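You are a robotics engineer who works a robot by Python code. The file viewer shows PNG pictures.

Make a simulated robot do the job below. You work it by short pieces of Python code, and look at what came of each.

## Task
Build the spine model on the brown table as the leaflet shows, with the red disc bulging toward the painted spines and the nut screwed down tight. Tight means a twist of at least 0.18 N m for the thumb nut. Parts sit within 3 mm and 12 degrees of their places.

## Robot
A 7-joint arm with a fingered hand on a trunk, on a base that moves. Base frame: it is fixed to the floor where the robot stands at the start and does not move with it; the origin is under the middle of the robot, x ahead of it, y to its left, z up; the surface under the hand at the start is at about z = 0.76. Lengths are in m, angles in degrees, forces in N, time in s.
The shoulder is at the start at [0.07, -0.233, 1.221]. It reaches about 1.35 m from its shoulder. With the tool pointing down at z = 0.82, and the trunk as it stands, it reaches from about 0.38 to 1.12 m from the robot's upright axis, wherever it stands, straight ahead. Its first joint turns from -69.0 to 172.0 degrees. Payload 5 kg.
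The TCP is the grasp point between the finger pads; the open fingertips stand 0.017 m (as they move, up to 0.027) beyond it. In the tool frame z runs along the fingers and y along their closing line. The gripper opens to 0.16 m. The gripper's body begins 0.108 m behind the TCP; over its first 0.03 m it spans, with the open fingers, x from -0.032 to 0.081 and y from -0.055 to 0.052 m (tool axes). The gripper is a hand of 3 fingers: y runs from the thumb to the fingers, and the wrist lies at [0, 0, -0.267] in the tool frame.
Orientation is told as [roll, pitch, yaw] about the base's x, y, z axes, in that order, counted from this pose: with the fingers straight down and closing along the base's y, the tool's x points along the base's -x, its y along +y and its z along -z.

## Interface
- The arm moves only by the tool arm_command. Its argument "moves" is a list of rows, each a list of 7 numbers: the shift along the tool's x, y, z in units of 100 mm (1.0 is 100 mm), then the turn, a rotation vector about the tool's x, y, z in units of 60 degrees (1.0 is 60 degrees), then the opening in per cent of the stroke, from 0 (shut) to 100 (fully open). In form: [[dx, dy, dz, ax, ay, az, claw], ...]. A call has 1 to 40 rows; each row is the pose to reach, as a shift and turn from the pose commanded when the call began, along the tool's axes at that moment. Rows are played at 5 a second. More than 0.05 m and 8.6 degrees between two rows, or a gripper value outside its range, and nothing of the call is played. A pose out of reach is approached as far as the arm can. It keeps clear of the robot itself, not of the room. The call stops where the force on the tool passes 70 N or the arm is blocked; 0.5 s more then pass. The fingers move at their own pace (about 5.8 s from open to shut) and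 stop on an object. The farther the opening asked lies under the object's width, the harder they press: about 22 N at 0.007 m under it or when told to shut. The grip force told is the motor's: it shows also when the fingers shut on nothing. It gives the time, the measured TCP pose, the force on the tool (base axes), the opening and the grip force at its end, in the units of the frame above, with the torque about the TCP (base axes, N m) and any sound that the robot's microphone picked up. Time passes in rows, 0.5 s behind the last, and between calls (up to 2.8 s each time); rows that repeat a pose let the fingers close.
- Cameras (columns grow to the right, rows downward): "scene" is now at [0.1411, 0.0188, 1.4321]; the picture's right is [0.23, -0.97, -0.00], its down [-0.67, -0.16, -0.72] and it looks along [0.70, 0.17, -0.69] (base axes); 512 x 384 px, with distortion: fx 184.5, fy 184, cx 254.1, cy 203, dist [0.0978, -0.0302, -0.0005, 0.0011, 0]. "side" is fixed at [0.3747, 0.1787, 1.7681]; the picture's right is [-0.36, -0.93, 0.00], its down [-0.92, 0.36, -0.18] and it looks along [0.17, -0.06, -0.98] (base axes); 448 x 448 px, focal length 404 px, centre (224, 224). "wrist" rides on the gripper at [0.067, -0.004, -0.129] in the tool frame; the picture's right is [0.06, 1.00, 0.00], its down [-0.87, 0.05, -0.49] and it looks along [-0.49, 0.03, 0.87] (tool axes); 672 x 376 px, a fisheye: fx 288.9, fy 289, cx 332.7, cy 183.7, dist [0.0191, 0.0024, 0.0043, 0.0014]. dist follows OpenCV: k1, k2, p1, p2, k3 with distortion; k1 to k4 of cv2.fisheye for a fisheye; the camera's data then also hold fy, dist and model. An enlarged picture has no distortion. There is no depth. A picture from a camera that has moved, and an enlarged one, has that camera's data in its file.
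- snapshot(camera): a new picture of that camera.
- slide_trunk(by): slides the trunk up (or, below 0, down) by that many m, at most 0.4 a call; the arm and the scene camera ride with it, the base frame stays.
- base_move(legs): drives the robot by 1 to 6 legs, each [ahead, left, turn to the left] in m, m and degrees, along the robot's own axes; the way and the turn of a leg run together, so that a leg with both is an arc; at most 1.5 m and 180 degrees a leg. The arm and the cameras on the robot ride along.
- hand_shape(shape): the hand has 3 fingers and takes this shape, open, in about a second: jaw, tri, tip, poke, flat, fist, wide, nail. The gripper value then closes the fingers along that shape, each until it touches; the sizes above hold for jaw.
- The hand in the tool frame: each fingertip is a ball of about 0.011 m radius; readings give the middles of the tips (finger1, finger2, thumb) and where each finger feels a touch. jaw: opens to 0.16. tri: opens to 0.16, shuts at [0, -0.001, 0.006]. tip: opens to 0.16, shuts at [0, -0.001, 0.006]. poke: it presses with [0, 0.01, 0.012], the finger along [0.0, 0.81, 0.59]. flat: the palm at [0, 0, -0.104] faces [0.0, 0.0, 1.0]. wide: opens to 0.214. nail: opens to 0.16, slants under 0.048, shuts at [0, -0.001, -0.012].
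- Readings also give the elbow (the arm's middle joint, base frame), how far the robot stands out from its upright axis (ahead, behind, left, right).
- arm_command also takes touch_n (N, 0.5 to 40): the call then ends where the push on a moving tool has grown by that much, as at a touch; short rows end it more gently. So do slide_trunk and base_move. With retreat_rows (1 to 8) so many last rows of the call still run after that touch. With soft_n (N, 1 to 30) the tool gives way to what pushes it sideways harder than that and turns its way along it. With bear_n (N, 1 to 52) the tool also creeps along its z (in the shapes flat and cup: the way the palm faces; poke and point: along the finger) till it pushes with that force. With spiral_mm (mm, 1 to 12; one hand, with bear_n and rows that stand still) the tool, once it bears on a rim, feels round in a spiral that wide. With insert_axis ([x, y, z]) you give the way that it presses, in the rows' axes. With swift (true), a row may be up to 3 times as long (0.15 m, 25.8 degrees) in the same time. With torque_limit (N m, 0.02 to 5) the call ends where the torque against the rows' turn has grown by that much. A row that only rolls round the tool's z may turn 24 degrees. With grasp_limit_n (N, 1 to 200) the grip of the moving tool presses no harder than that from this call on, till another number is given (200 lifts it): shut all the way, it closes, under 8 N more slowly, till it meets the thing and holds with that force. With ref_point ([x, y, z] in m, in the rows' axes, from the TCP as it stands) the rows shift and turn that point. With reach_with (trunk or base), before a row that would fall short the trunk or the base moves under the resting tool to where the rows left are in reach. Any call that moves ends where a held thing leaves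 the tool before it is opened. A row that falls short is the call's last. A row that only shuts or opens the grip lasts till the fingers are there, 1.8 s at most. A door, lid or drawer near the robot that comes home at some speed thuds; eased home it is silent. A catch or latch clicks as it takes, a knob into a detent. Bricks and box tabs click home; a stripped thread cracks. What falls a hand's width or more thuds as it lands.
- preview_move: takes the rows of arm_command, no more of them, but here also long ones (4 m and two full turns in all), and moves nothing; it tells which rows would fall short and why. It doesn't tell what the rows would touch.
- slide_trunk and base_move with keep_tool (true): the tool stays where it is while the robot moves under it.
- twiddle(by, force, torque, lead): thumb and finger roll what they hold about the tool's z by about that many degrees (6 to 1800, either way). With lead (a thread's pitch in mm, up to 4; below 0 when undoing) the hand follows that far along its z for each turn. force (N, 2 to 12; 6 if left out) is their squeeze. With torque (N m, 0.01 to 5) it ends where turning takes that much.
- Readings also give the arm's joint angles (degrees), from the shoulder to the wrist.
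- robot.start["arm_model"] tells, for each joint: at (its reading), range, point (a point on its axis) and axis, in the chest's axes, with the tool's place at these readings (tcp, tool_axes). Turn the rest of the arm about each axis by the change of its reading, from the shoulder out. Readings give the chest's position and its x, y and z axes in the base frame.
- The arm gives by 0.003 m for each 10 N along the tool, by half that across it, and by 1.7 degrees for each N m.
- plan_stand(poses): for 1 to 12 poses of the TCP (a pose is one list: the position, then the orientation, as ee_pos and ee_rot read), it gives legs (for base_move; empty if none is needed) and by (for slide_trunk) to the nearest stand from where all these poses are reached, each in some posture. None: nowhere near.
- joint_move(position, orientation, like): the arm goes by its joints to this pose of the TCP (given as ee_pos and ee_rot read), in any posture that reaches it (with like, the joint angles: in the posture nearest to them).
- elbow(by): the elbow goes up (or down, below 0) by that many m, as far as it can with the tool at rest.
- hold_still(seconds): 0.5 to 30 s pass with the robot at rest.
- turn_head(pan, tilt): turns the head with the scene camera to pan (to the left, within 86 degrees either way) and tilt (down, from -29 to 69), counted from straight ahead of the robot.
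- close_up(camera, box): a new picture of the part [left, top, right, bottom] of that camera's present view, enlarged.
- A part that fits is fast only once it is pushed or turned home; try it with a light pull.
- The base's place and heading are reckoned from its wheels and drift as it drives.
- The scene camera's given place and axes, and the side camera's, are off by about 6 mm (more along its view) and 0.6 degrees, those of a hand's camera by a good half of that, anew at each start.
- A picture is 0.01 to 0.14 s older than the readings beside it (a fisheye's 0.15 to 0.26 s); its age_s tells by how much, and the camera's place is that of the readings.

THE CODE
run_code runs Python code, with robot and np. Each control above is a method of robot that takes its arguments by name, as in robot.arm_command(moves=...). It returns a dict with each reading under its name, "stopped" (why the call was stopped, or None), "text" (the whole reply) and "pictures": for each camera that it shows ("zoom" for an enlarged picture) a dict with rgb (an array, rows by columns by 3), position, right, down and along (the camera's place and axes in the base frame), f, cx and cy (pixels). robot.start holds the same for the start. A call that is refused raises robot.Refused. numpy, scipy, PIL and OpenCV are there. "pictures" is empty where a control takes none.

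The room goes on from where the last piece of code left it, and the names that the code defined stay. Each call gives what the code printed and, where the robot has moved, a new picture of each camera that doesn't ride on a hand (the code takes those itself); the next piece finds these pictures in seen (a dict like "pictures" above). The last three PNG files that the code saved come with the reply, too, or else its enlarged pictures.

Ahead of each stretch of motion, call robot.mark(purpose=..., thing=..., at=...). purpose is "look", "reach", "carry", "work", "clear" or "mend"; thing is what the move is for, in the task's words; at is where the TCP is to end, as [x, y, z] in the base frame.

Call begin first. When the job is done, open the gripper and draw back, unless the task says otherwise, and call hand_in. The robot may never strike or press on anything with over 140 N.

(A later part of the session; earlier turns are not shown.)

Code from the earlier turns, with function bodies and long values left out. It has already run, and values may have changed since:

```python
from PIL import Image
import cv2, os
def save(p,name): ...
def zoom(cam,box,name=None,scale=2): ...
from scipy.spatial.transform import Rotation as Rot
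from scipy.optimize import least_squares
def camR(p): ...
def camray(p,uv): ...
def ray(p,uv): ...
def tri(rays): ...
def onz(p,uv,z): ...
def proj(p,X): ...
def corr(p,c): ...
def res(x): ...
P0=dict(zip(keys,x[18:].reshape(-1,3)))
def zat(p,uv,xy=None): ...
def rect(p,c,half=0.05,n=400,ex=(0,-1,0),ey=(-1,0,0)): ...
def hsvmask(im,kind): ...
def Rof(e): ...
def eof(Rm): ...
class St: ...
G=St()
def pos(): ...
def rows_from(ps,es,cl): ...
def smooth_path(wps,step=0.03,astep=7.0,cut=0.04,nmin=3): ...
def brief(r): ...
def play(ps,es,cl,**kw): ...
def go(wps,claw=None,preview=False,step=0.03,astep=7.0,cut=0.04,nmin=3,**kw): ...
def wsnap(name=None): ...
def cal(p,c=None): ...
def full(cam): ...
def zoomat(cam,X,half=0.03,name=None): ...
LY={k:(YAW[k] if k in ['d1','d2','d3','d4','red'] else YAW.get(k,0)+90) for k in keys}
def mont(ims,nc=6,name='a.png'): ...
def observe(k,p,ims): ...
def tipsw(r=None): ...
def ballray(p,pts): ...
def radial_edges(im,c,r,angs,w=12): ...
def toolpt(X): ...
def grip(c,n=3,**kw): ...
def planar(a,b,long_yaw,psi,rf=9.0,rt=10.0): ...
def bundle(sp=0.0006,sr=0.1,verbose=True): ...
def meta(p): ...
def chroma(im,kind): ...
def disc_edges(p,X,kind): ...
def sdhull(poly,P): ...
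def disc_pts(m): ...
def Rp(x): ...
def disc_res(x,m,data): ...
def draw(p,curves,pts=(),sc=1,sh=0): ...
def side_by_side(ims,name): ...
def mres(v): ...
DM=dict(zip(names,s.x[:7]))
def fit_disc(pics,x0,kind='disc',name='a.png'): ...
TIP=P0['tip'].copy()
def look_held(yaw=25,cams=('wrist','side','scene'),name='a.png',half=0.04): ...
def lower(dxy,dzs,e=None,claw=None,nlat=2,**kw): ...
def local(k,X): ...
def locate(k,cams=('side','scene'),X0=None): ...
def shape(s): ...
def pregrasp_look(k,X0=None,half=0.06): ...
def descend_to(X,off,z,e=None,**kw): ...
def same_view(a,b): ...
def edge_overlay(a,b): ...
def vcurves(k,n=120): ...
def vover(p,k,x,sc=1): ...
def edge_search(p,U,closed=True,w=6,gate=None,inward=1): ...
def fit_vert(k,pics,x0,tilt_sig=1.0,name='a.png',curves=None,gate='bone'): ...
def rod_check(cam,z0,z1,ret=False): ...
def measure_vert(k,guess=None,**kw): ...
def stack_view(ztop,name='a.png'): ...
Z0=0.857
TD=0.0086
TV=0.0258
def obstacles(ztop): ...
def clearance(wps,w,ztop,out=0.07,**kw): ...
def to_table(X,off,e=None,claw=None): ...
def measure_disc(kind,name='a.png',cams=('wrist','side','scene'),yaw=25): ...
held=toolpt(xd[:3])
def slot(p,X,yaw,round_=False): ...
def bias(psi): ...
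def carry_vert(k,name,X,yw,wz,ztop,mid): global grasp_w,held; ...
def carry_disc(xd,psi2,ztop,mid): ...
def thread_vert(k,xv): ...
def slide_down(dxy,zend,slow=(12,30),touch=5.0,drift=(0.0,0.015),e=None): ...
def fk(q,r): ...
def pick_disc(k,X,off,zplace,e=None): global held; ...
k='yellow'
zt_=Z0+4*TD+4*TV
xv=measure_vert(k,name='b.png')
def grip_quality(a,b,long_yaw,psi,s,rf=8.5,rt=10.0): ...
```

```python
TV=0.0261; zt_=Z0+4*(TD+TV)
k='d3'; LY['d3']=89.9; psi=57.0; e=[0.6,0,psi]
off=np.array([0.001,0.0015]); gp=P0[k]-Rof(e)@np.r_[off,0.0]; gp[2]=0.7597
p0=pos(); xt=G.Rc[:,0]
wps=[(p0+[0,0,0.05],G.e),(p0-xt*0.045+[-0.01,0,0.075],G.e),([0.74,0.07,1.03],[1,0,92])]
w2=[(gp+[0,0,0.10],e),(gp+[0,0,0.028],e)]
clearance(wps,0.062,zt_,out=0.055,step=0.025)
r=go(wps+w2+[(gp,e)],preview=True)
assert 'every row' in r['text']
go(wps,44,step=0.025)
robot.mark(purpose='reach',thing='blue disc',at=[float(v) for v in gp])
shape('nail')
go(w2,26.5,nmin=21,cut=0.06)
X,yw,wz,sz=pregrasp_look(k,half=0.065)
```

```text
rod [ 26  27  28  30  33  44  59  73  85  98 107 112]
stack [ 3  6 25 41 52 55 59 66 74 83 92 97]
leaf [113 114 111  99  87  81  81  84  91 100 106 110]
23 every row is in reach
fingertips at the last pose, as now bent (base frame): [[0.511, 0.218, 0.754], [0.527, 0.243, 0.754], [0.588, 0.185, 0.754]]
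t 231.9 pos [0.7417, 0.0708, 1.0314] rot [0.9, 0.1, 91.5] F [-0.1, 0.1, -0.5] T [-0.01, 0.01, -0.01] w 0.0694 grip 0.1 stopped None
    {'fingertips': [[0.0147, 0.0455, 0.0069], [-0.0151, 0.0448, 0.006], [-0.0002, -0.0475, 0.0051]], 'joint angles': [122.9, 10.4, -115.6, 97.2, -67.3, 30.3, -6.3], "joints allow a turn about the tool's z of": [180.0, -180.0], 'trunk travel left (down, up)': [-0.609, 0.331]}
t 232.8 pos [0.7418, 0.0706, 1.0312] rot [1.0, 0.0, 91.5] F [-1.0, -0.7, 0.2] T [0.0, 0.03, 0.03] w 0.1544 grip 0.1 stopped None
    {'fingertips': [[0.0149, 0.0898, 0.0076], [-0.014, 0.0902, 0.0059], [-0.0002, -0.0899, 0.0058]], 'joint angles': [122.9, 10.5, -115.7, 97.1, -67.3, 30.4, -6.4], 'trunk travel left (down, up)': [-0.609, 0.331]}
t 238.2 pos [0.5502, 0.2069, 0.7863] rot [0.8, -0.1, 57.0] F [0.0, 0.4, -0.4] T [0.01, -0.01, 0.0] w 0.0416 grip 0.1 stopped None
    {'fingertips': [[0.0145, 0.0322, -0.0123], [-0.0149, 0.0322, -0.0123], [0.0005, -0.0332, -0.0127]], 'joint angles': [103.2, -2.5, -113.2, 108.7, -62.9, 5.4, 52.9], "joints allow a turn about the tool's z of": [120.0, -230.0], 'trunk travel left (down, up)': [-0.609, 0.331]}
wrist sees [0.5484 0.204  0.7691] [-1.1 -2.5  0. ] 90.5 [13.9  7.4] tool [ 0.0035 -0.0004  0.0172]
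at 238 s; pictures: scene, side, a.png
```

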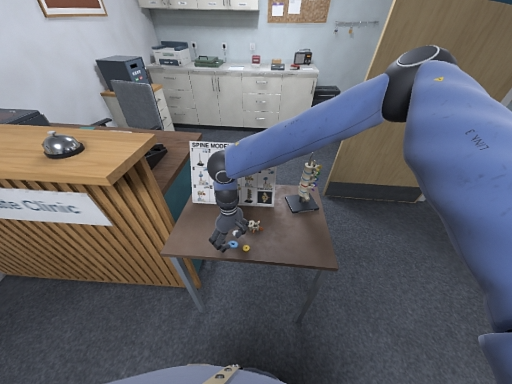

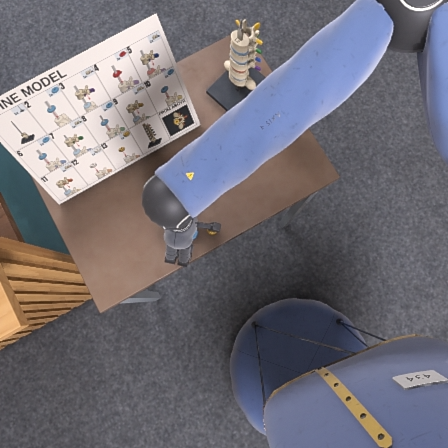

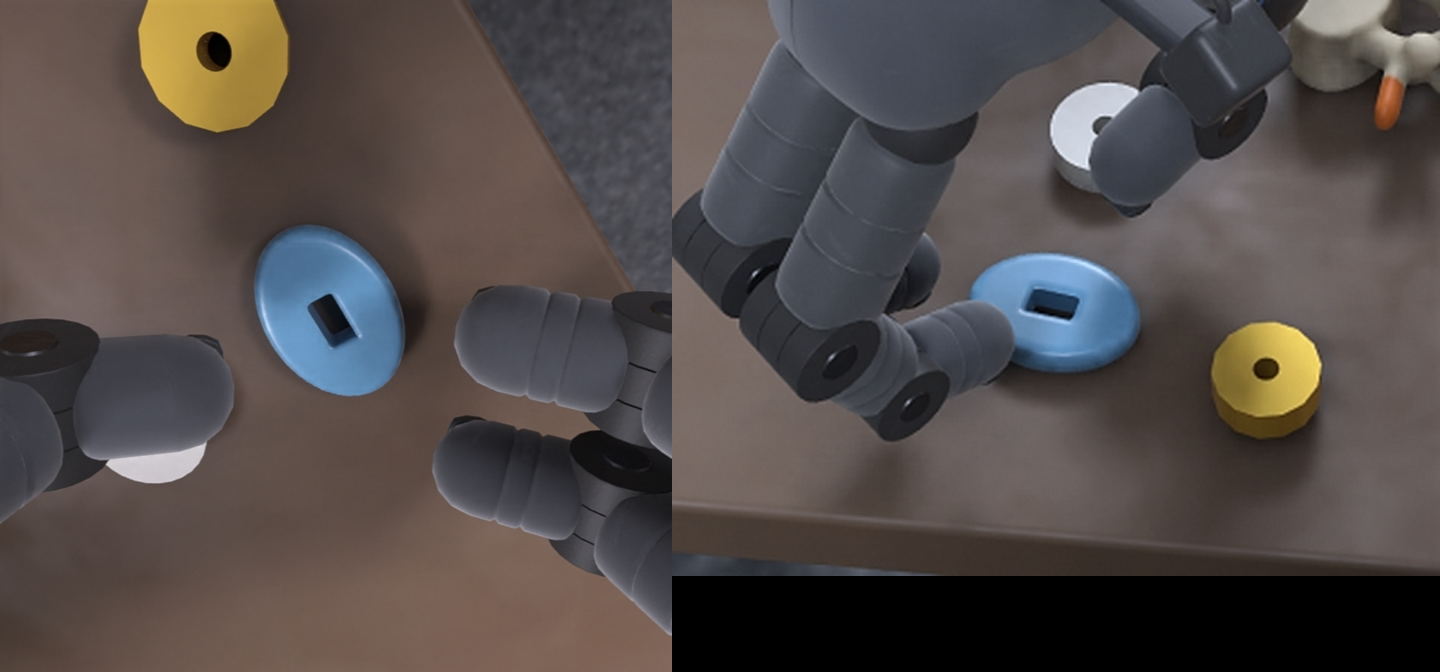

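```python
r=to_table(X,off)
if pos()[2]<0.7625: grip(0,3,grasp_limit_n=5,bear_n=3.5)
X,yw,wz,sz=pregrasp_look(k,half=0.055)
```

```text
t 240.8 pos [0.5499, 0.2039, 0.7602] rot [0.8, -0.1, 57.0] F [-0.9, 0.5, -0.1] T [-0.03, -0.04, -0.02] w 0.0422 grip 0.1 stopped stopped in row 11: the force on the tool changed by as much as was asked; the commanded pose now lies on the row's line, as far along as the tool got
    {'fingertips': [[0.0145, 0.0322, -0.0123], [-0.0149, 0.0322, -0.0123], [-0.0001, -0.0328, -0.0136]], 'joint angles': [101.2, -2.8, -114.5, 108.0, -62.3, 3.4, 52.3], "joints allow a turn about the tool's z of": [120.0, -230.0], 'trunk travel left (down, up)': [-0.61, 0.33], 'stopped in row 11': "the force on the tool changed by as much as was asked; the commanded pose now lies on the row's line, as far along as the tool got"}
t 242.8 pos [0.5504, 0.2058, 0.7568] rot [0.8, -0.1, 56.8] F [-0.2, -0.5, 2.8] T [-0.06, -0.04, -0.01] w 0.0269 grip 4.9 stopped None
    {'mean force': [0.0, -0.54, 3.13], 'fingertips': [[0.0148, 0.0204, -0.0124], [-0.0151, 0.0259, -0.0123], [0.0003, -0.028, -0.0145]], 'touch': [[0.0103, 0.0135, -0.0056], [-0.0112, 0.0153, -0.0098], [0.0011, -0.0215, -0.0076]], 'joint angles': [101.1, -2.8, -114.6, 107.9, -62.3, 3.3, 52.3], "joints allow a turn about the tool's z of": [120.0, -230.0], 'trunk travel left (down, up)': [-0.61, 0.33]}
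wrist sees [0.5486 0.2055 0.7691] [-0.9 -0.9  0. ] 86.6 [13.9  7.7] tool [ 0.0012  0.0015 -0.0123]
at 243 s; pictures: scene, side, a.png
```

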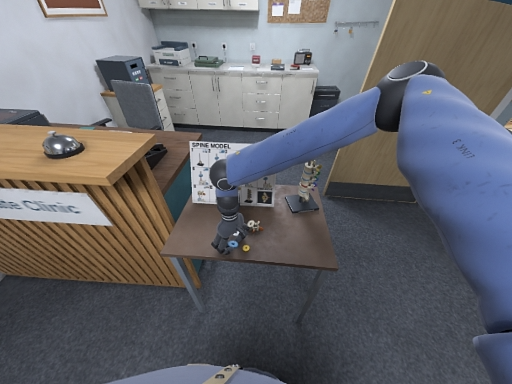

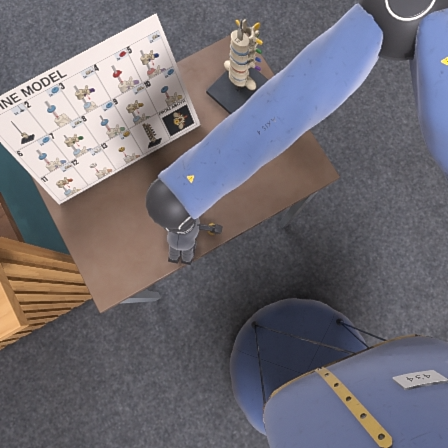

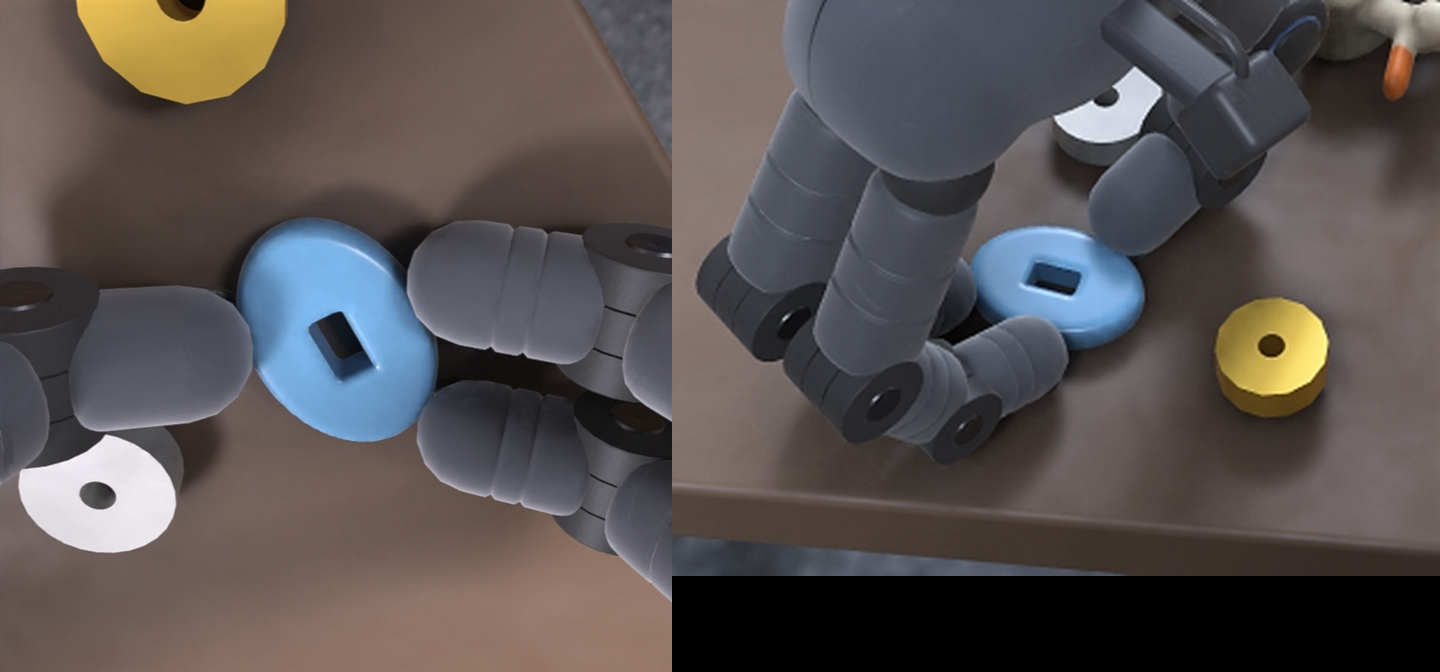

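```python
robot.mark(purpose='carry',thing='blue disc',at=[0.867,-0.05,1.005])
wg=wz
p0=pos(); play([p0+[0,0,d] for d in (0.004,0.012,0.020,0.028)],[G.e]*4,0)
wz=zoomat('wrist',pos()+[0,0,0.005],0.04); sz=zoomat('scene',pos()+[0,0,0.005],0.045)
xd=fit_disc([wz,sz],np.r_[pos()+G.Rc@np.r_[off,-0.0105],0,0,86.5],'disc'); print(toolpt(xd[:3]))
Image.fromarray(edge_overlay(wg,wz)).save('b.png')
```

```text
t 244.1 pos [0.5509, 0.2063, 0.7856] rot [0.7, -0.1, 56.8] F [-0.4, -1.2, -0.1] T [0.02, 0.0, 0.02] w 0.0261 grip 5.1 stopped None
    {'fingertips': [[0.0148, 0.0204, -0.0124], [-0.0151, 0.0259, -0.0123], [0.001, -0.0275, -0.0139]], 'touch': [[0.0096, 0.0123, -0.0066], [-0.0115, 0.0158, -0.0103], [0.0015, -0.018, -0.0096]], 'joint angles': [102.8, -2.2, -112.8, 108.8, -63.4, 5.0, 52.7], "joints allow a turn about the tool's z of": [120.0, -230.0], 'trunk travel left (down, up)': [-0.61, 0.33]}
part [ 0.5499  0.2069  0.794   1.7969 -1.0887 87.2219  2.8961 -4.7359] med res 0.88
[ 0.0001  0.0013 -0.0083]
at 244 s; pictures: scene, side, a.png, b.png
```

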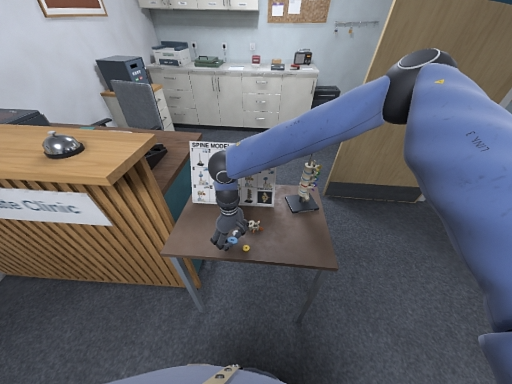

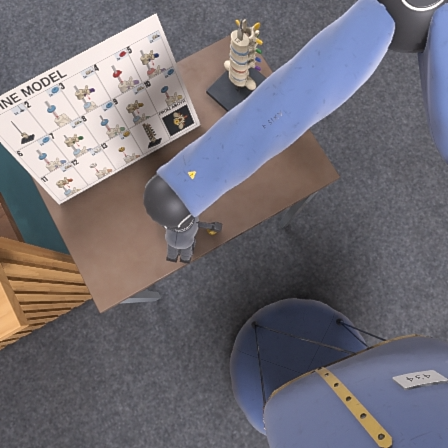

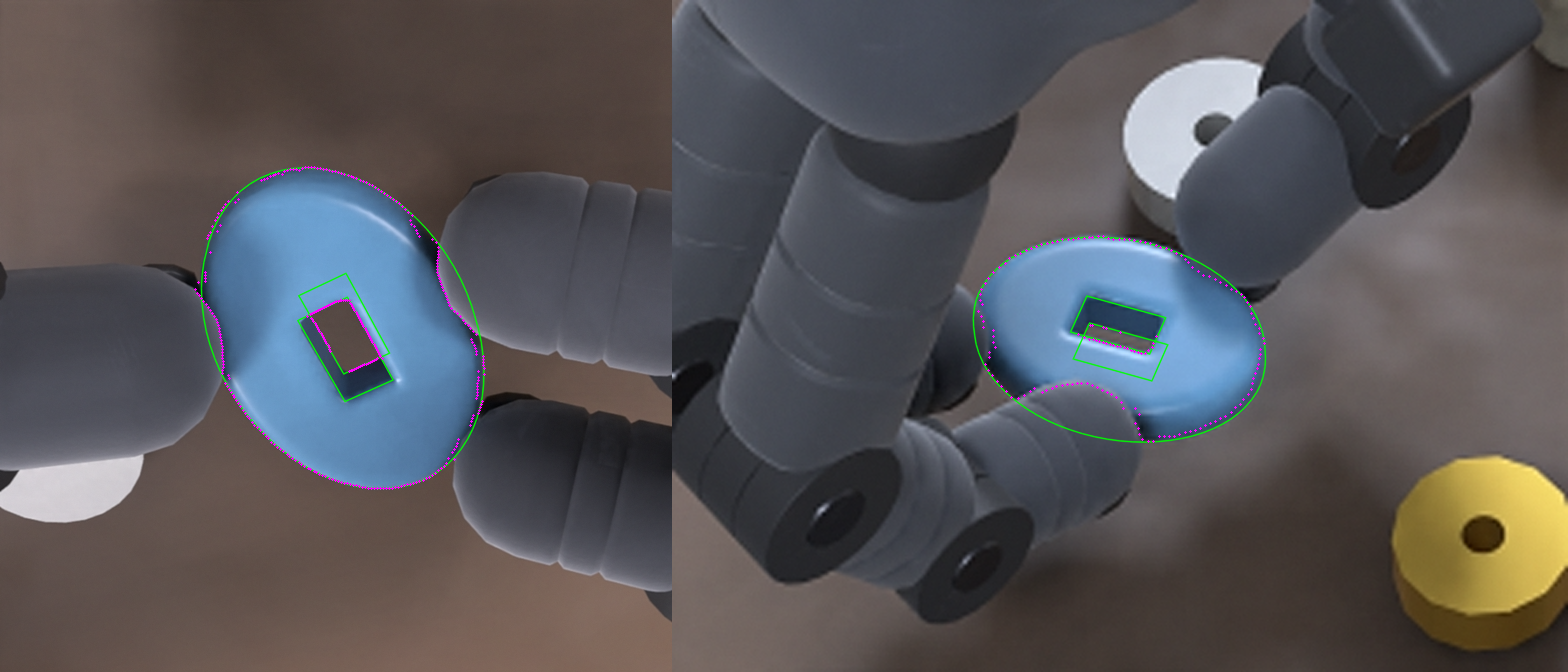

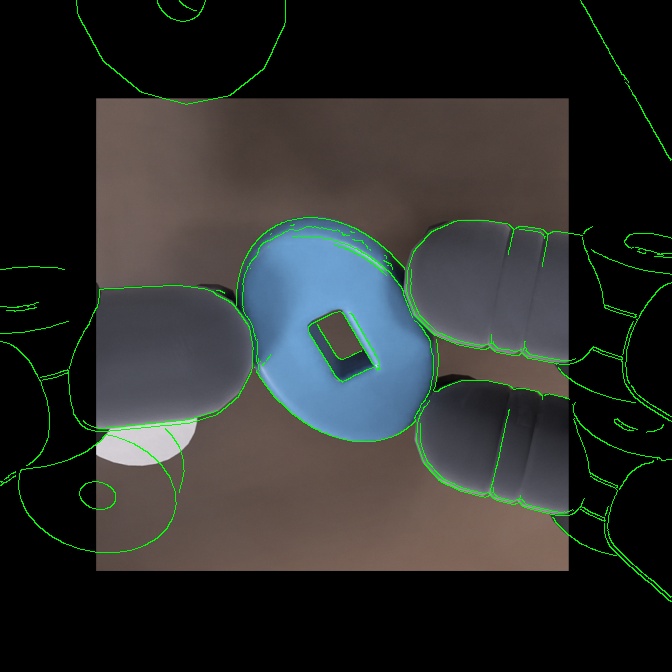

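```python
def measure_disc(kind,name='a.png',cams=('wrist','side','scene'),yaw=25):
    X0=pos()+Rof(G.last['ee_rot'])@held; data=[]
    for cam in cams:
        z=zoomat(cam,X0-[0,0,0.008],0.04)
        if z is None: continue
        try: data.append((cal(z),disc_edges(cal(z),X0,kind)))
        except Exception as ex: print(cam,'no disc seen')
    def xs(v,p): return np.r_[(v[:3]+(v[6:9] if p['cam']=='w' else 0))/1000,v[3:6]]
    def f(v,wt): return np.concatenate([disc_res(xs(v,d[0]),DM,[d])*(0.5 if d[0]['cam']=='w' else 1) for d in data]+[v[6:9]/1.2*2,np.tile(v[3:5]*0.7,wt)])
    v=np.r_[X0*1000,0,0,yaw,0,0,0]
    for fs,wt in ((5,200),(2,50),(1,1)): v=least_squares(f,v,args=(wt,),loss='cauchy',f_scale=fs).x
    ims=[]
    for p,e_ in data:
        x=xs(v,p); ims.append(draw(p,[A@Rp(x).T+x[:3] for A in disc_pts(DM)],e_,500/p['rgb'].shape[0]))
    side_by_side(ims,name); x=np.r_[v[:3]/1000,v[3:6]]
    print('top - tip (mm)',np.round((x[:3]-TIP)*1000,2),'tilt',np.round(x[3:5],2),'yaw',round(x[5],2),'wrist shift',np.round(v[6:9],2)); return x
held=np.array([0.0008,0.0013,-0.0097])
xd=carry_disc(xd,G.e[2]+25-87.0,zt_,(0.76,0.02))
```

```text
t 249.0 pos [0.8667, -0.053, 1.0639] rot [0.2, 0.1, -5.2] F [-0.9, 0.7, -0.3] T [0.01, 0.02, 0.02] w 0.0249 grip 5.6 stopped None
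    {'fingertips': [[0.0153, 0.0187, -0.011], [-0.0151, 0.0259, -0.0123], [0.001, -0.0275, -0.0139]], 'touch': [[0.0086, 0.0129, -0.0068], [-0.0119, 0.0169, -0.0106], [0.0011, -0.0174, -0.0102]], 'joint angles': [123.6, 14.5, -123.5, 83.3, -69.8, 34.8, 70.6], "joints allow a turn about the tool's z of": [100.0, -250.0], 'trunk travel left (down, up)': [-0.61, 0.33]}
top - tip (mm) [-1.72 -2.25 18.09] tilt [-1.85 -1.94] yaw 25.09 wrist shift [ 0.1  -0.68  1.67]
rod side [0.02 0.  ] mean 0.01 along [0.42 0.91]
rod scene [ 0.07 -0.03] mean 0.02 along [0.09 1.  ]
at 249 s; pictures: scene, side, a.png
```

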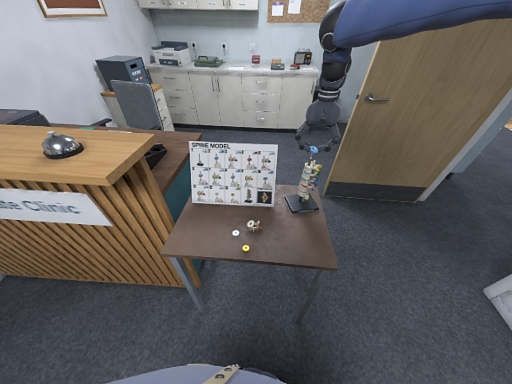

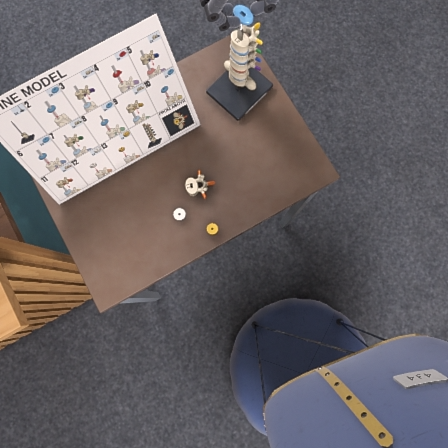

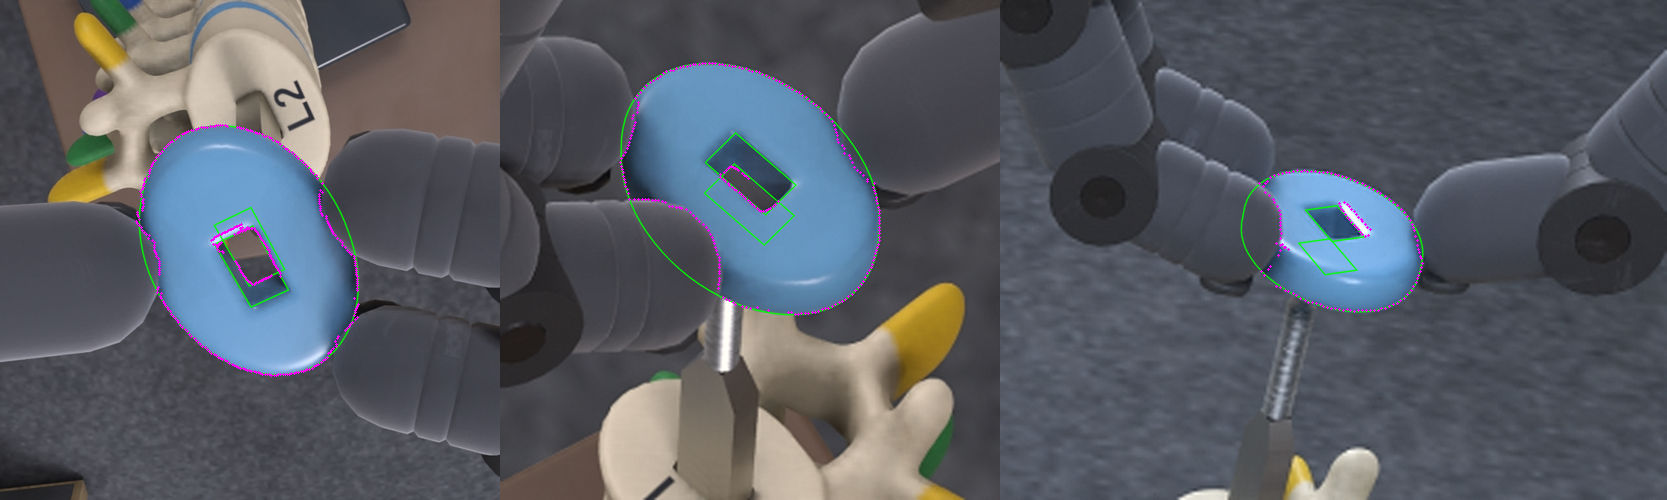

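```python
r=lower([1.6,2.3],[2,4.5,7,9,11,13,16,19,22],touch_n=2.5)
xd=measure_disc('disc'); zoomat('wrist',xd[:3],0.02,'b.png');
```

```text
t 251.7 pos [0.8677, -0.0516, 1.0417] rot [0.3, 0.1, -5.1] F [-0.5, 0.8, -1.2] T [-0.01, 0.01, -0.03] w 0.0248 grip 4.8 stopped None
    {'fingertips': [[0.0153, 0.0187, -0.011], [-0.0151, 0.0259, -0.0123], [0.001, -0.0275, -0.0139]], 'touch': [[0.0098, 0.0127, -0.0048], [-0.0122, 0.0167, -0.0103], [0.0015, -0.0161, -0.01]], 'joint angles': [122.2, 14.7, -123.3, 83.8, -69.0, 33.1, 71.3], "joints allow a turn about the tool's z of": [100.0, -250.0], 'trunk travel left (down, up)': [-0.61, 0.33]}
top - tip (mm) [-1.25 -0.78 -2.99] tilt [-1.57 -1.73] yaw 24.87 wrist shift [ 0.68 -1.07 -0.21]
at 252 s; pictures: scene, side, a.png, b.png
```

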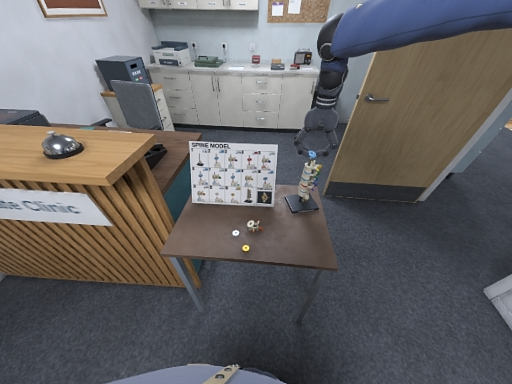

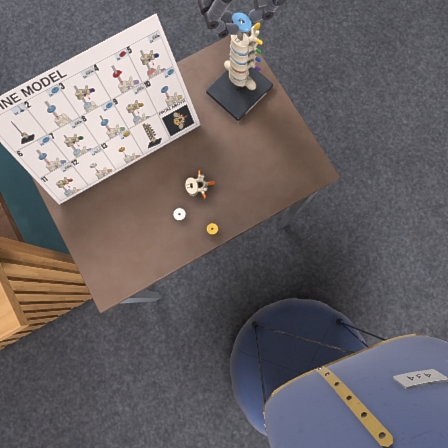

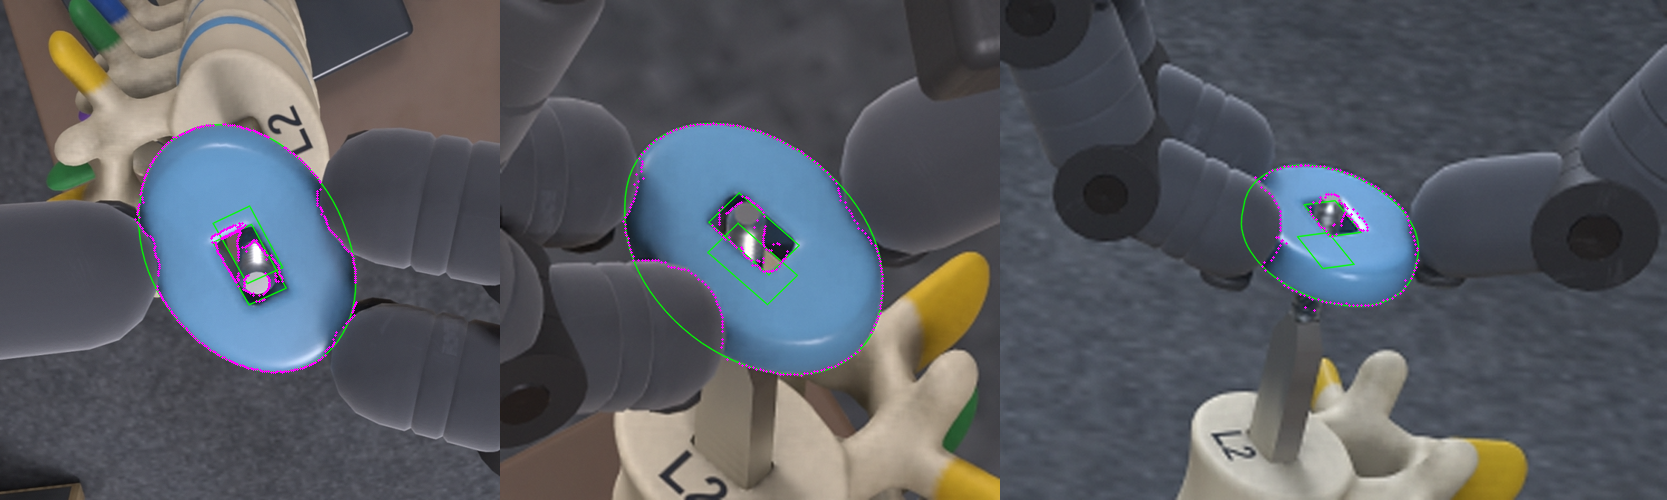

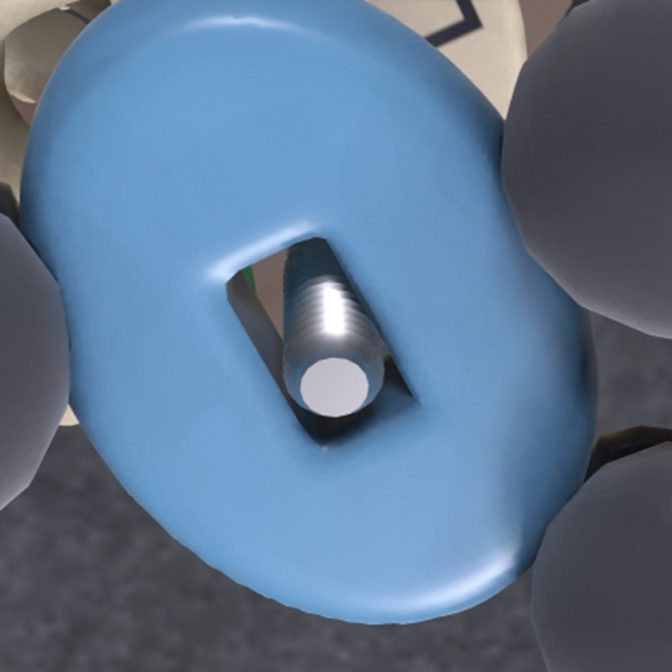

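```python
r=slide_down([1.3,0.8],zt_+0.0135,drift=(0.0,0.008))
assert pos()[2]<zt_+0.017
robot.mark(purpose='clear',thing='blue disc',at=[0.74,-0.02,1.01])
grip(27,2)
stack_view(zt_+TD,'b.png')
k='orange'; o,ims=locate(k)
```

```text
t 254.1 pos [0.8682, -0.0504, 1.0092] rot [0.3, 0.2, -5.1] F [-1.4, 0.7, 1.2] T [-0.01, 0.0, 0.01] w 0.0248 grip 4.8 stopped None
    {'fingertips': [[0.0153, 0.0187, -0.011], [-0.0151, 0.0259, -0.0123], [0.001, -0.0275, -0.0139]], 'touch': [[0.0086, 0.0133, -0.0057], [-0.012, 0.0169, -0.0088], [0.0027, -0.0173, -0.0099]], 'joint angles': [119.9, 14.9, -123.2, 84.2, -68.0, 30.9, 72.1], "joints allow a turn about the tool's z of": [100.0, -250.0], 'trunk travel left (down, up)': [-0.61, 0.33]}
t 255.3 pos [0.8686, -0.0507, 1.0092] rot [0.4, 0.1, -5.2] F [-0.1, 1.1, 0.3] T [-0.02, 0.0, -0.02] w 0.0462 grip 0.1 stopped None
    {'mean force': [-0.77, 0.21, -0.16], 'fingertips': [[0.0139, 0.0317, -0.0128], [-0.0148, 0.0323, -0.0106], [0.0005, -0.0345, -0.0134]], 'joint angles': [119.9, 15.0, -123.2, 84.2, -68.0, 30.9, 72.0], "joints allow a turn about the tool's z of": [100.0, -250.0], 'trunk travel left (down, up)': [-0.61, 0.33]}
orange side (array([0.6605, 0.1562, 0.7863]), array([-0.,  0.]), np.float64(-8.9), array([13.9,  7.8]))
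orange scene (array([0.6604, 0.1563, 0.7863]), array([-0.1,  0.1]), np.float64(-8.3), array([14.1,  7.5]))
at 255 s; pictures: scene, side, b.png
```

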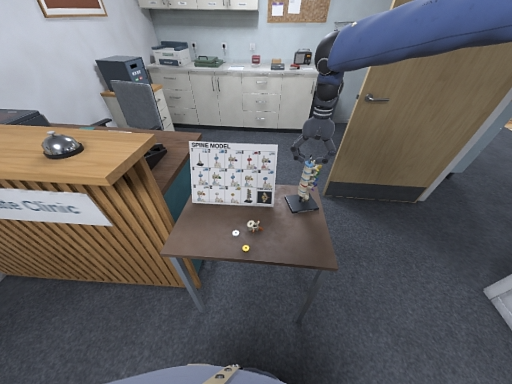

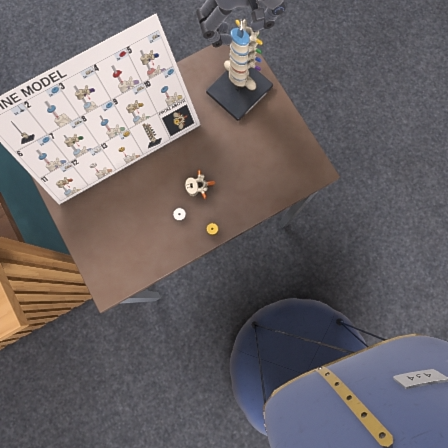

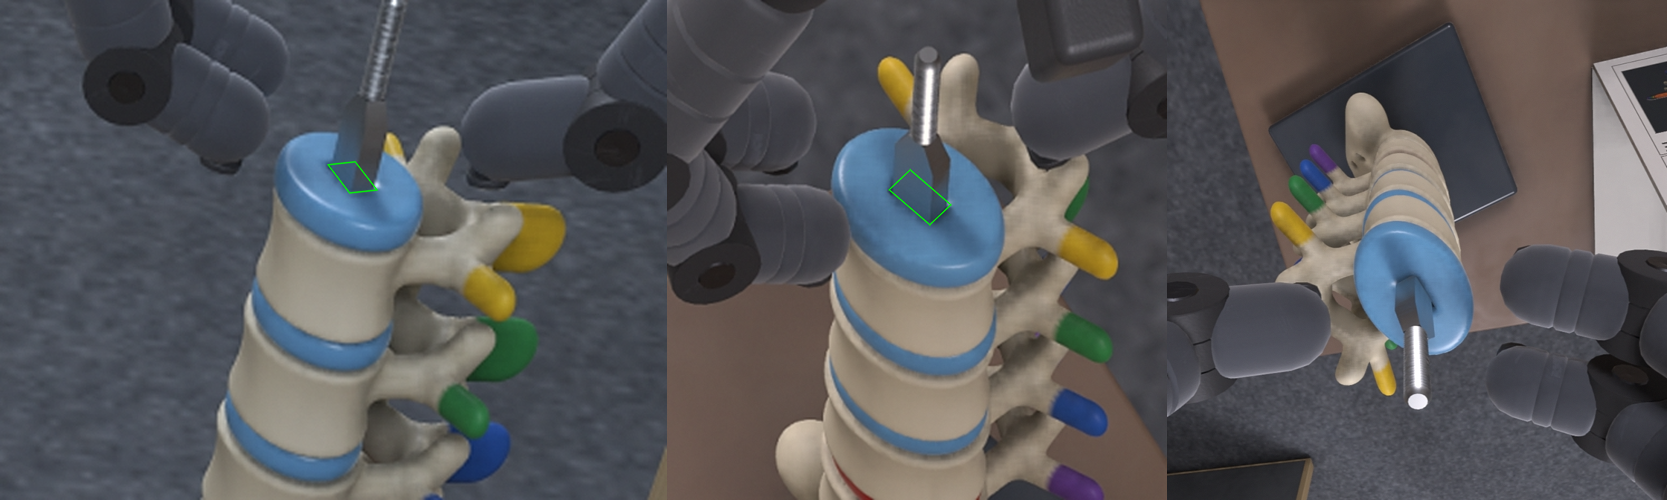

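```python
psi=69.3; e=[1.5,0,psi]
off=np.array([-0.0006,0.0048]); gp=P0[k]-Rof(e)@np.r_[off,0.0]
p0=pos(); xt=G.Rc[:,0]
wps=[(p0+[0,0,0.02],G.e),(p0+xt*0.06+[0,0,0.022],G.e),([0.745,-0.01,1.015],[1,0,10])]
w2=[(gp+[0,0,0.12],e),(gp+[0,0,0.035],e)]
clearance(wps,0.045,zt_,step=0.025)
r=go(wps+w2+[(gp,e)],preview=True)
assert 'every row' in r['text']
go(wps,29,step=0.025)
robot.mark(purpose='reach',thing='orange vertebra L1',at=[float(v) for v in gp])
shape('jaw')
go(w2,32,nmin=19,cut=0.06)
X,yw,wz,sz=pregrasp_look(k)
```

```text
rod [20 20 20 28 47 69 84 93 97]
stack [ 0  0 11 18 30 42 53 59 63]
leaf [ 67  74  85  98 111 126 143 154 160]
20 every row is in reach
fingertips at the last pose, as now bent (base frame): [[0.63, 0.152, 0.799], [0.641, 0.18, 0.798], [0.697, 0.143, 0.798]]
t 257.6 pos [0.7452, -0.0084, 1.0161] rot [0.8, 0.0, 9.5] F [-0.2, 0.1, -0.8] T [0.04, -0.02, 0.01] w 0.0473 grip 0.1 stopped None
    {'fingertips': [[0.0151, 0.0327, -0.0121], [-0.0156, 0.0342, -0.0115], [-0.0002, -0.0346, -0.013]], 'joint angles': [123.2, 18.0, -118.3, 102.5, -65.8, 26.9, 73.0], "joints allow a turn about the tool's z of": [100.0, -250.0], 'trunk travel left (down, up)': [-0.61, 0.33]}
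t 258.5 pos [0.7451, -0.0082, 1.0161] rot [0.8, 0.0, 9.5] F [0.3, 0.0, -0.1] T [-0.03, 0.03, -0.02] w 0.154 grip 0.1 stopped None
    {'fingertips': [[0.0157, 0.0901, 0.006], [-0.015, 0.0892, 0.0067], [-0.0003, -0.0881, 0.0051]], 'joint angles': [123.2, 18.0, -118.3, 102.5, -65.8, 27.0, 73.0], 'trunk travel left (down, up)': [-0.61, 0.33]}
t 262.6 pos [0.6649, 0.1519, 0.8201] rot [1.7, 0.3, 69.0] F [-1.0, 0.1, -0.4] T [-0.04, 0.0, -0.02] w 0.0505 grip 0.1 stopped None
    {'fingertips': [[0.0152, 0.0365, 0.0057], [-0.0147, 0.0357, 0.0057], [-0.0002, -0.0373, 0.0053]], 'joint angles': [112.7, 0.3, -124.0, 101.8, -52.2, 17.2, 31.1], "joints allow a turn about the tool's z of": [150.0, -210.0], 'trunk travel left (down, up)': [-0.61, 0.33]}
wrist sees [0.6603 0.1534 0.7863] [-0.2 -2.8  0. ] -7.3 [13.   7.5] tool [0.0001 0.0038 0.0339]
at 263 s; pictures: scene, side, a.png
```

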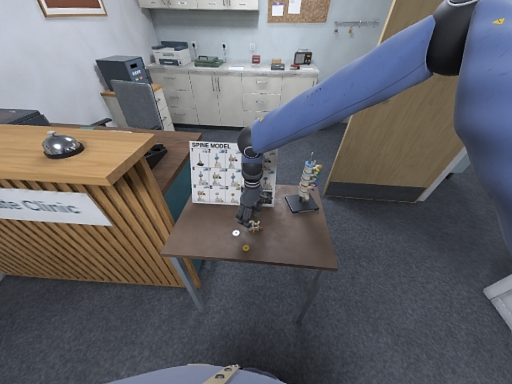

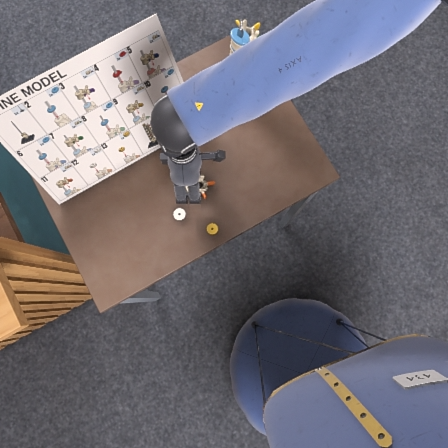

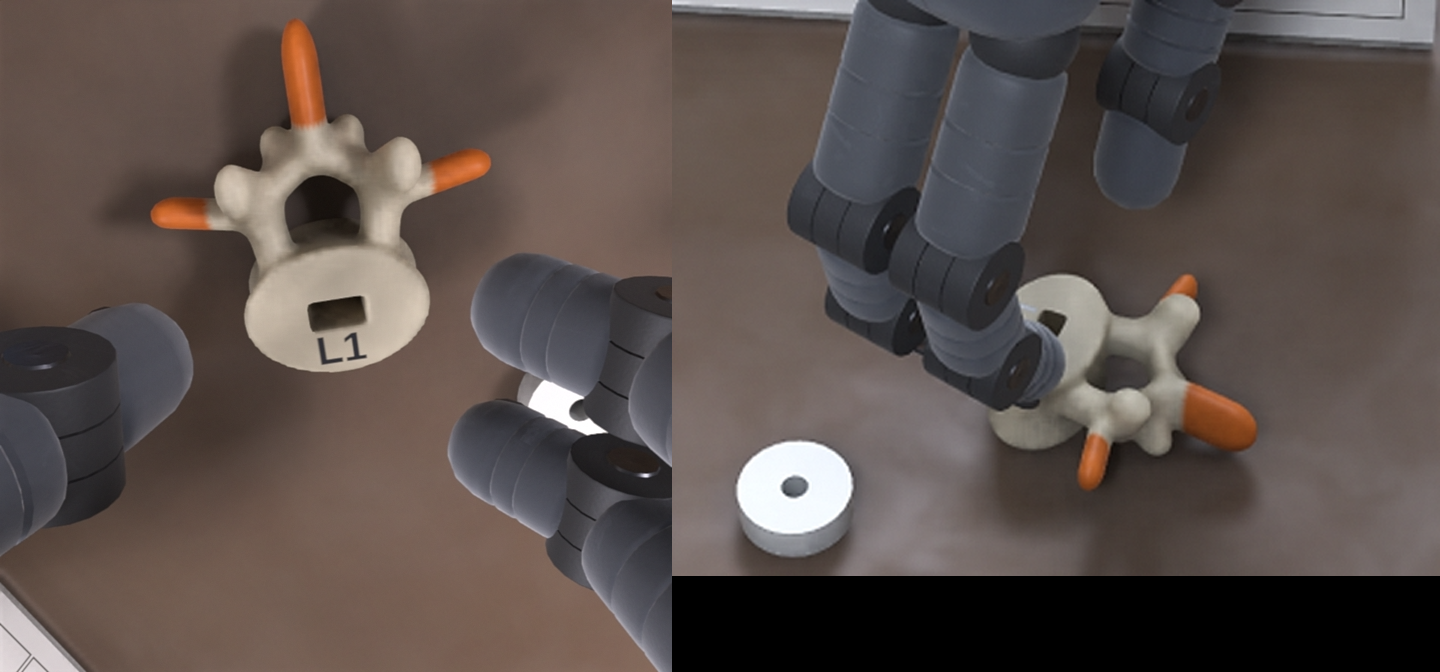

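```python
r=descend_to(X,np.array([-0.0003,0.0045]),0.7865,touch_n=3)
assert not r['stopped']
grip(0,2,grasp_limit_n=10)
X,yw,wz,sz=pregrasp_look(k); os.replace('a.png','c.png')
assert X is not None and G.last['grip_force']>5 and all(t is not None for t in G.last['touch'])
xv=carry_vert(k,'orange vertebra L1',X,yw-0.5,wz,0.985,(0.755,0.02))
```

```text
t 264.4 pos [0.6656, 0.153, 0.7854] rot [1.7, 0.2, 69.0] F [-0.1, 0.4, 0.0] T [0.0, -0.01, 0.0] w 0.0505 grip 0.0 stopped None
    {'fingertips': [[0.0152, 0.0365, 0.0057], [-0.0147, 0.0357, 0.0057], [-0.0002, -0.0373, 0.0053]], 'joint angles': [110.1, -0.4, -125.0, 100.9, -51.6, 14.9, 30.7], "joints allow a turn about the tool's z of": [150.0, -210.0], 'trunk travel left (down, up)': [-0.61, 0.33]}
t 266.2 pos [0.6656, 0.1529, 0.7855] rot [1.7, 0.2, 69.0] F [-0.1, 0.4, -0.2] T [-0.01, 0.02, -0.03] w 0.0328 grip 7.0 stopped None
    {'mean force': [0.1, -0.04, 0.08], 'fingertips': [[0.015, 0.0285, 0.0056], [-0.0149, 0.025, 0.0058], [-0.0001, -0.0279, 0.0046]], 'touch': [[0.009, 0.0216, 0.0051], [-0.0087, 0.0194, 0.0059], [0.0004, -0.0182, 0.0051]], 'joint angles': [110.1, -0.3, -125.0, 100.9, -51.6, 14.9, 30.7], "joints allow a turn about the tool's z of": [150.0, -210.0], 'trunk travel left (down, up)': [-0.61, 0.33]}
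wrist sees [0.6599 0.1562 0.7863] [-0.6 -0.   0. ] -7.2 [13.5  7.7] tool [-0.001   0.0065 -0.0006]
101.999625512797
t 270.7 pos [0.8716, -0.0493, 1.0944] rot [1.5, 0.0, 101.7] F [-0.6, -0.7, -0.8] T [0.04, 0.03, -0.02] w 0.0321 grip 10.1 stopped None
    {'fingertips': [[0.015, 0.0285, 0.0056], [-0.0149, 0.025, 0.0058], [0.0002, -0.0271, 0.0049]], 'touch': [[0.0091, 0.0223, 0.0062], [-0.0089, 0.0191, 0.0066], [-0.0003, -0.0185, 0.005]], 'joint angles': [128.0, 10.7, -129.9, 80.7, -66.3, 42.5, -36.6], "joints allow a turn about the tool's z of": [210.0, -140.0], 'trunk travel left (down, up)': [-0.61, 0.33]}
top - tip (mm) [ 1.54 -0.17 38.89] tilt [ 1.13 -1.07] yaw 21.53 wrist shift [-0.9  -0.43 -0.14]
rod side [0.1  0.03] mean 0.07 along [0.42 0.91]
rod scene [ 0.03 -0.1 ] mean -0.03 along [0.09 1.  ]
at 271 s; pictures: scene, side, c.png, a.png, b.png
```

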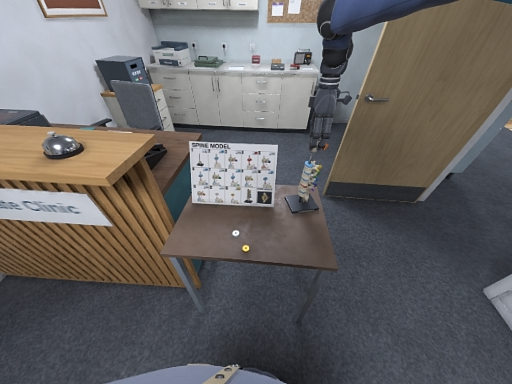

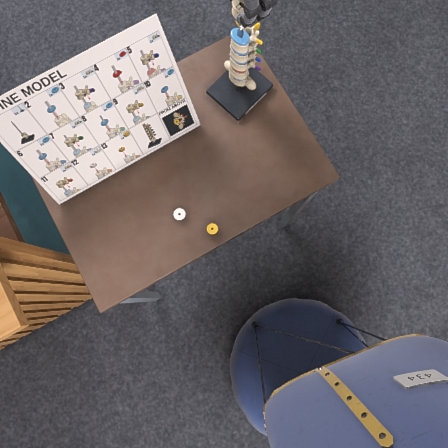

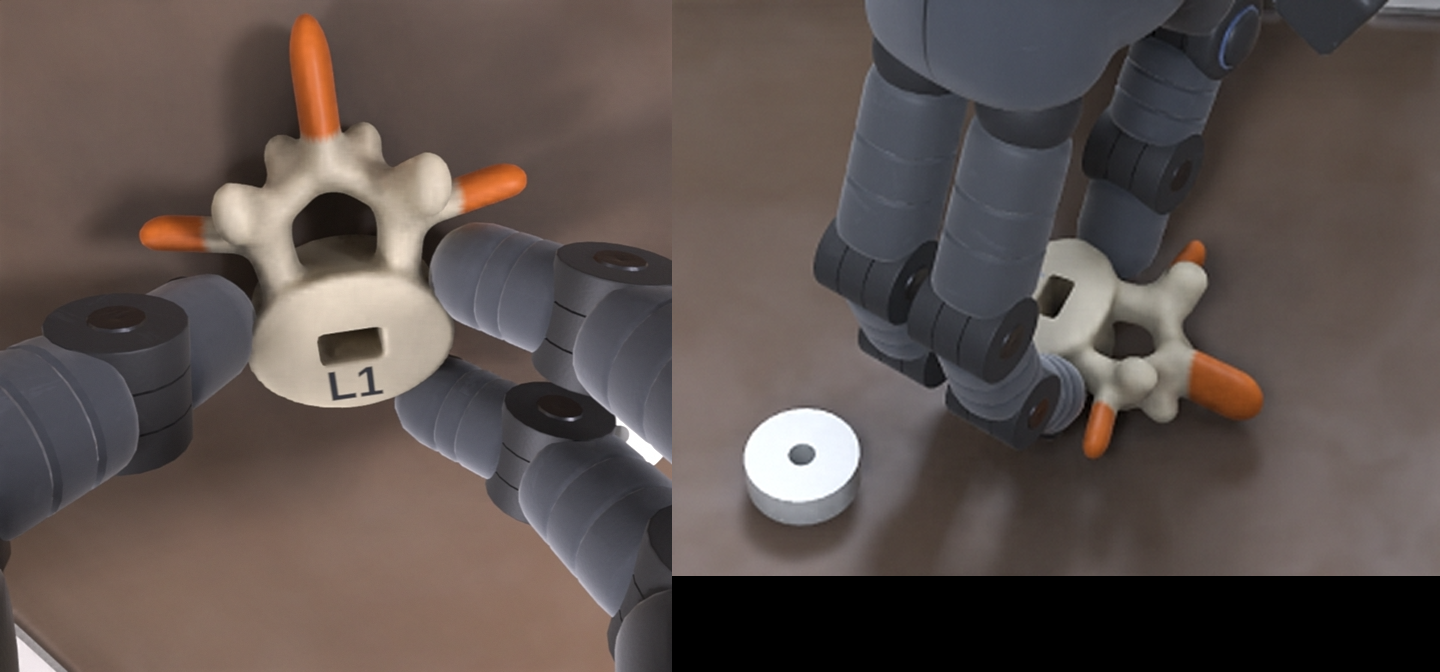

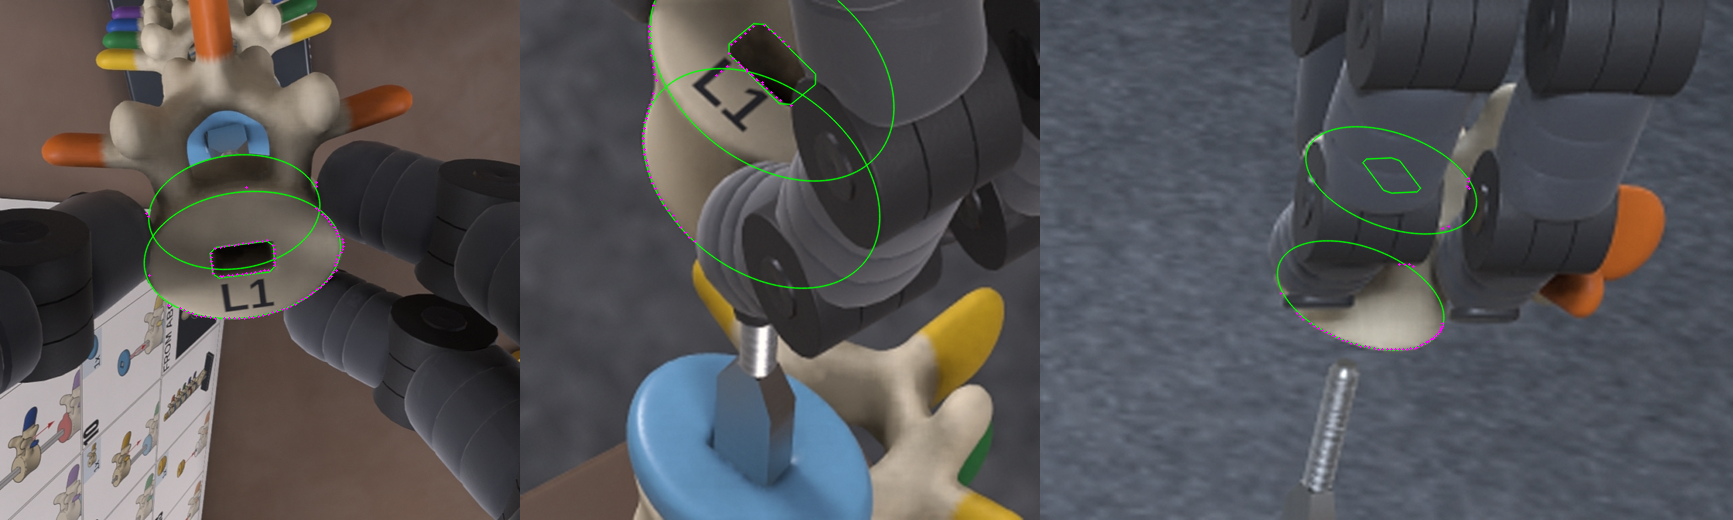

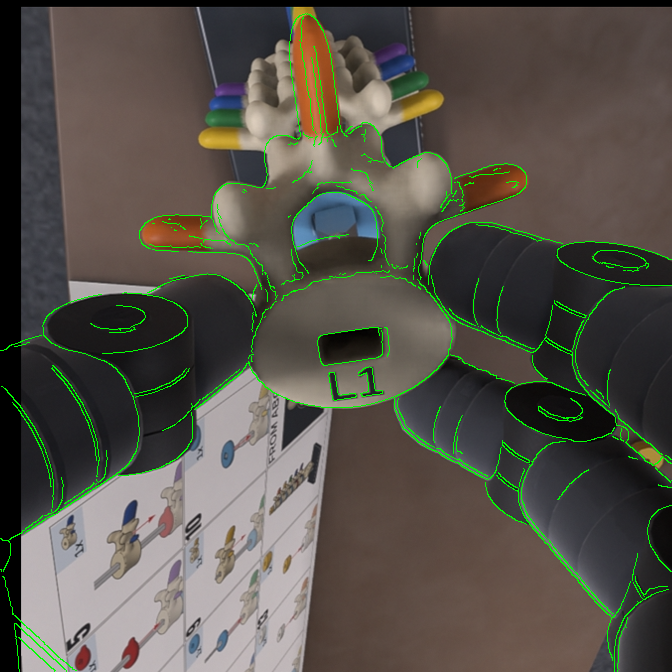

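```python
lower([-0.3,0.1],[2.5,5,7,8.5],G.e+[0,0,1.2])
xv=measure_vert(k,tilt_sig=0.4)
```

```text
t 271.9 pos [0.8719, -0.0479, 1.0836] rot [1.6, -0.3, 102.5] F [0.1, 0.4, -0.8] T [0.0, -0.02, -0.02] w 0.0321 grip 10.3 stopped None
    {'fingertips': [[0.015, 0.0285, 0.0056], [-0.0149, 0.025, 0.0058], [0.0002, -0.0271, 0.0049]], 'touch': [[0.009, 0.0224, 0.0066], [-0.0096, 0.0191, 0.0057], [-0.0004, -0.0182, 0.0049]], 'joint angles': [127.3, 10.9, -129.9, 81.0, -65.7, 41.9, -37.1], "joints allow a turn about the tool's z of": [210.0, -140.0], 'trunk travel left (down, up)': [-0.61, 0.33]}
top - tip (mm) [ 0.92  0.9  28.76] tilt [ 1.56 -0.14] yaw 24.72 wrist shift [-0.52 -1.55 -2.54]
at 272 s; pictures: scene, side, a.png
```

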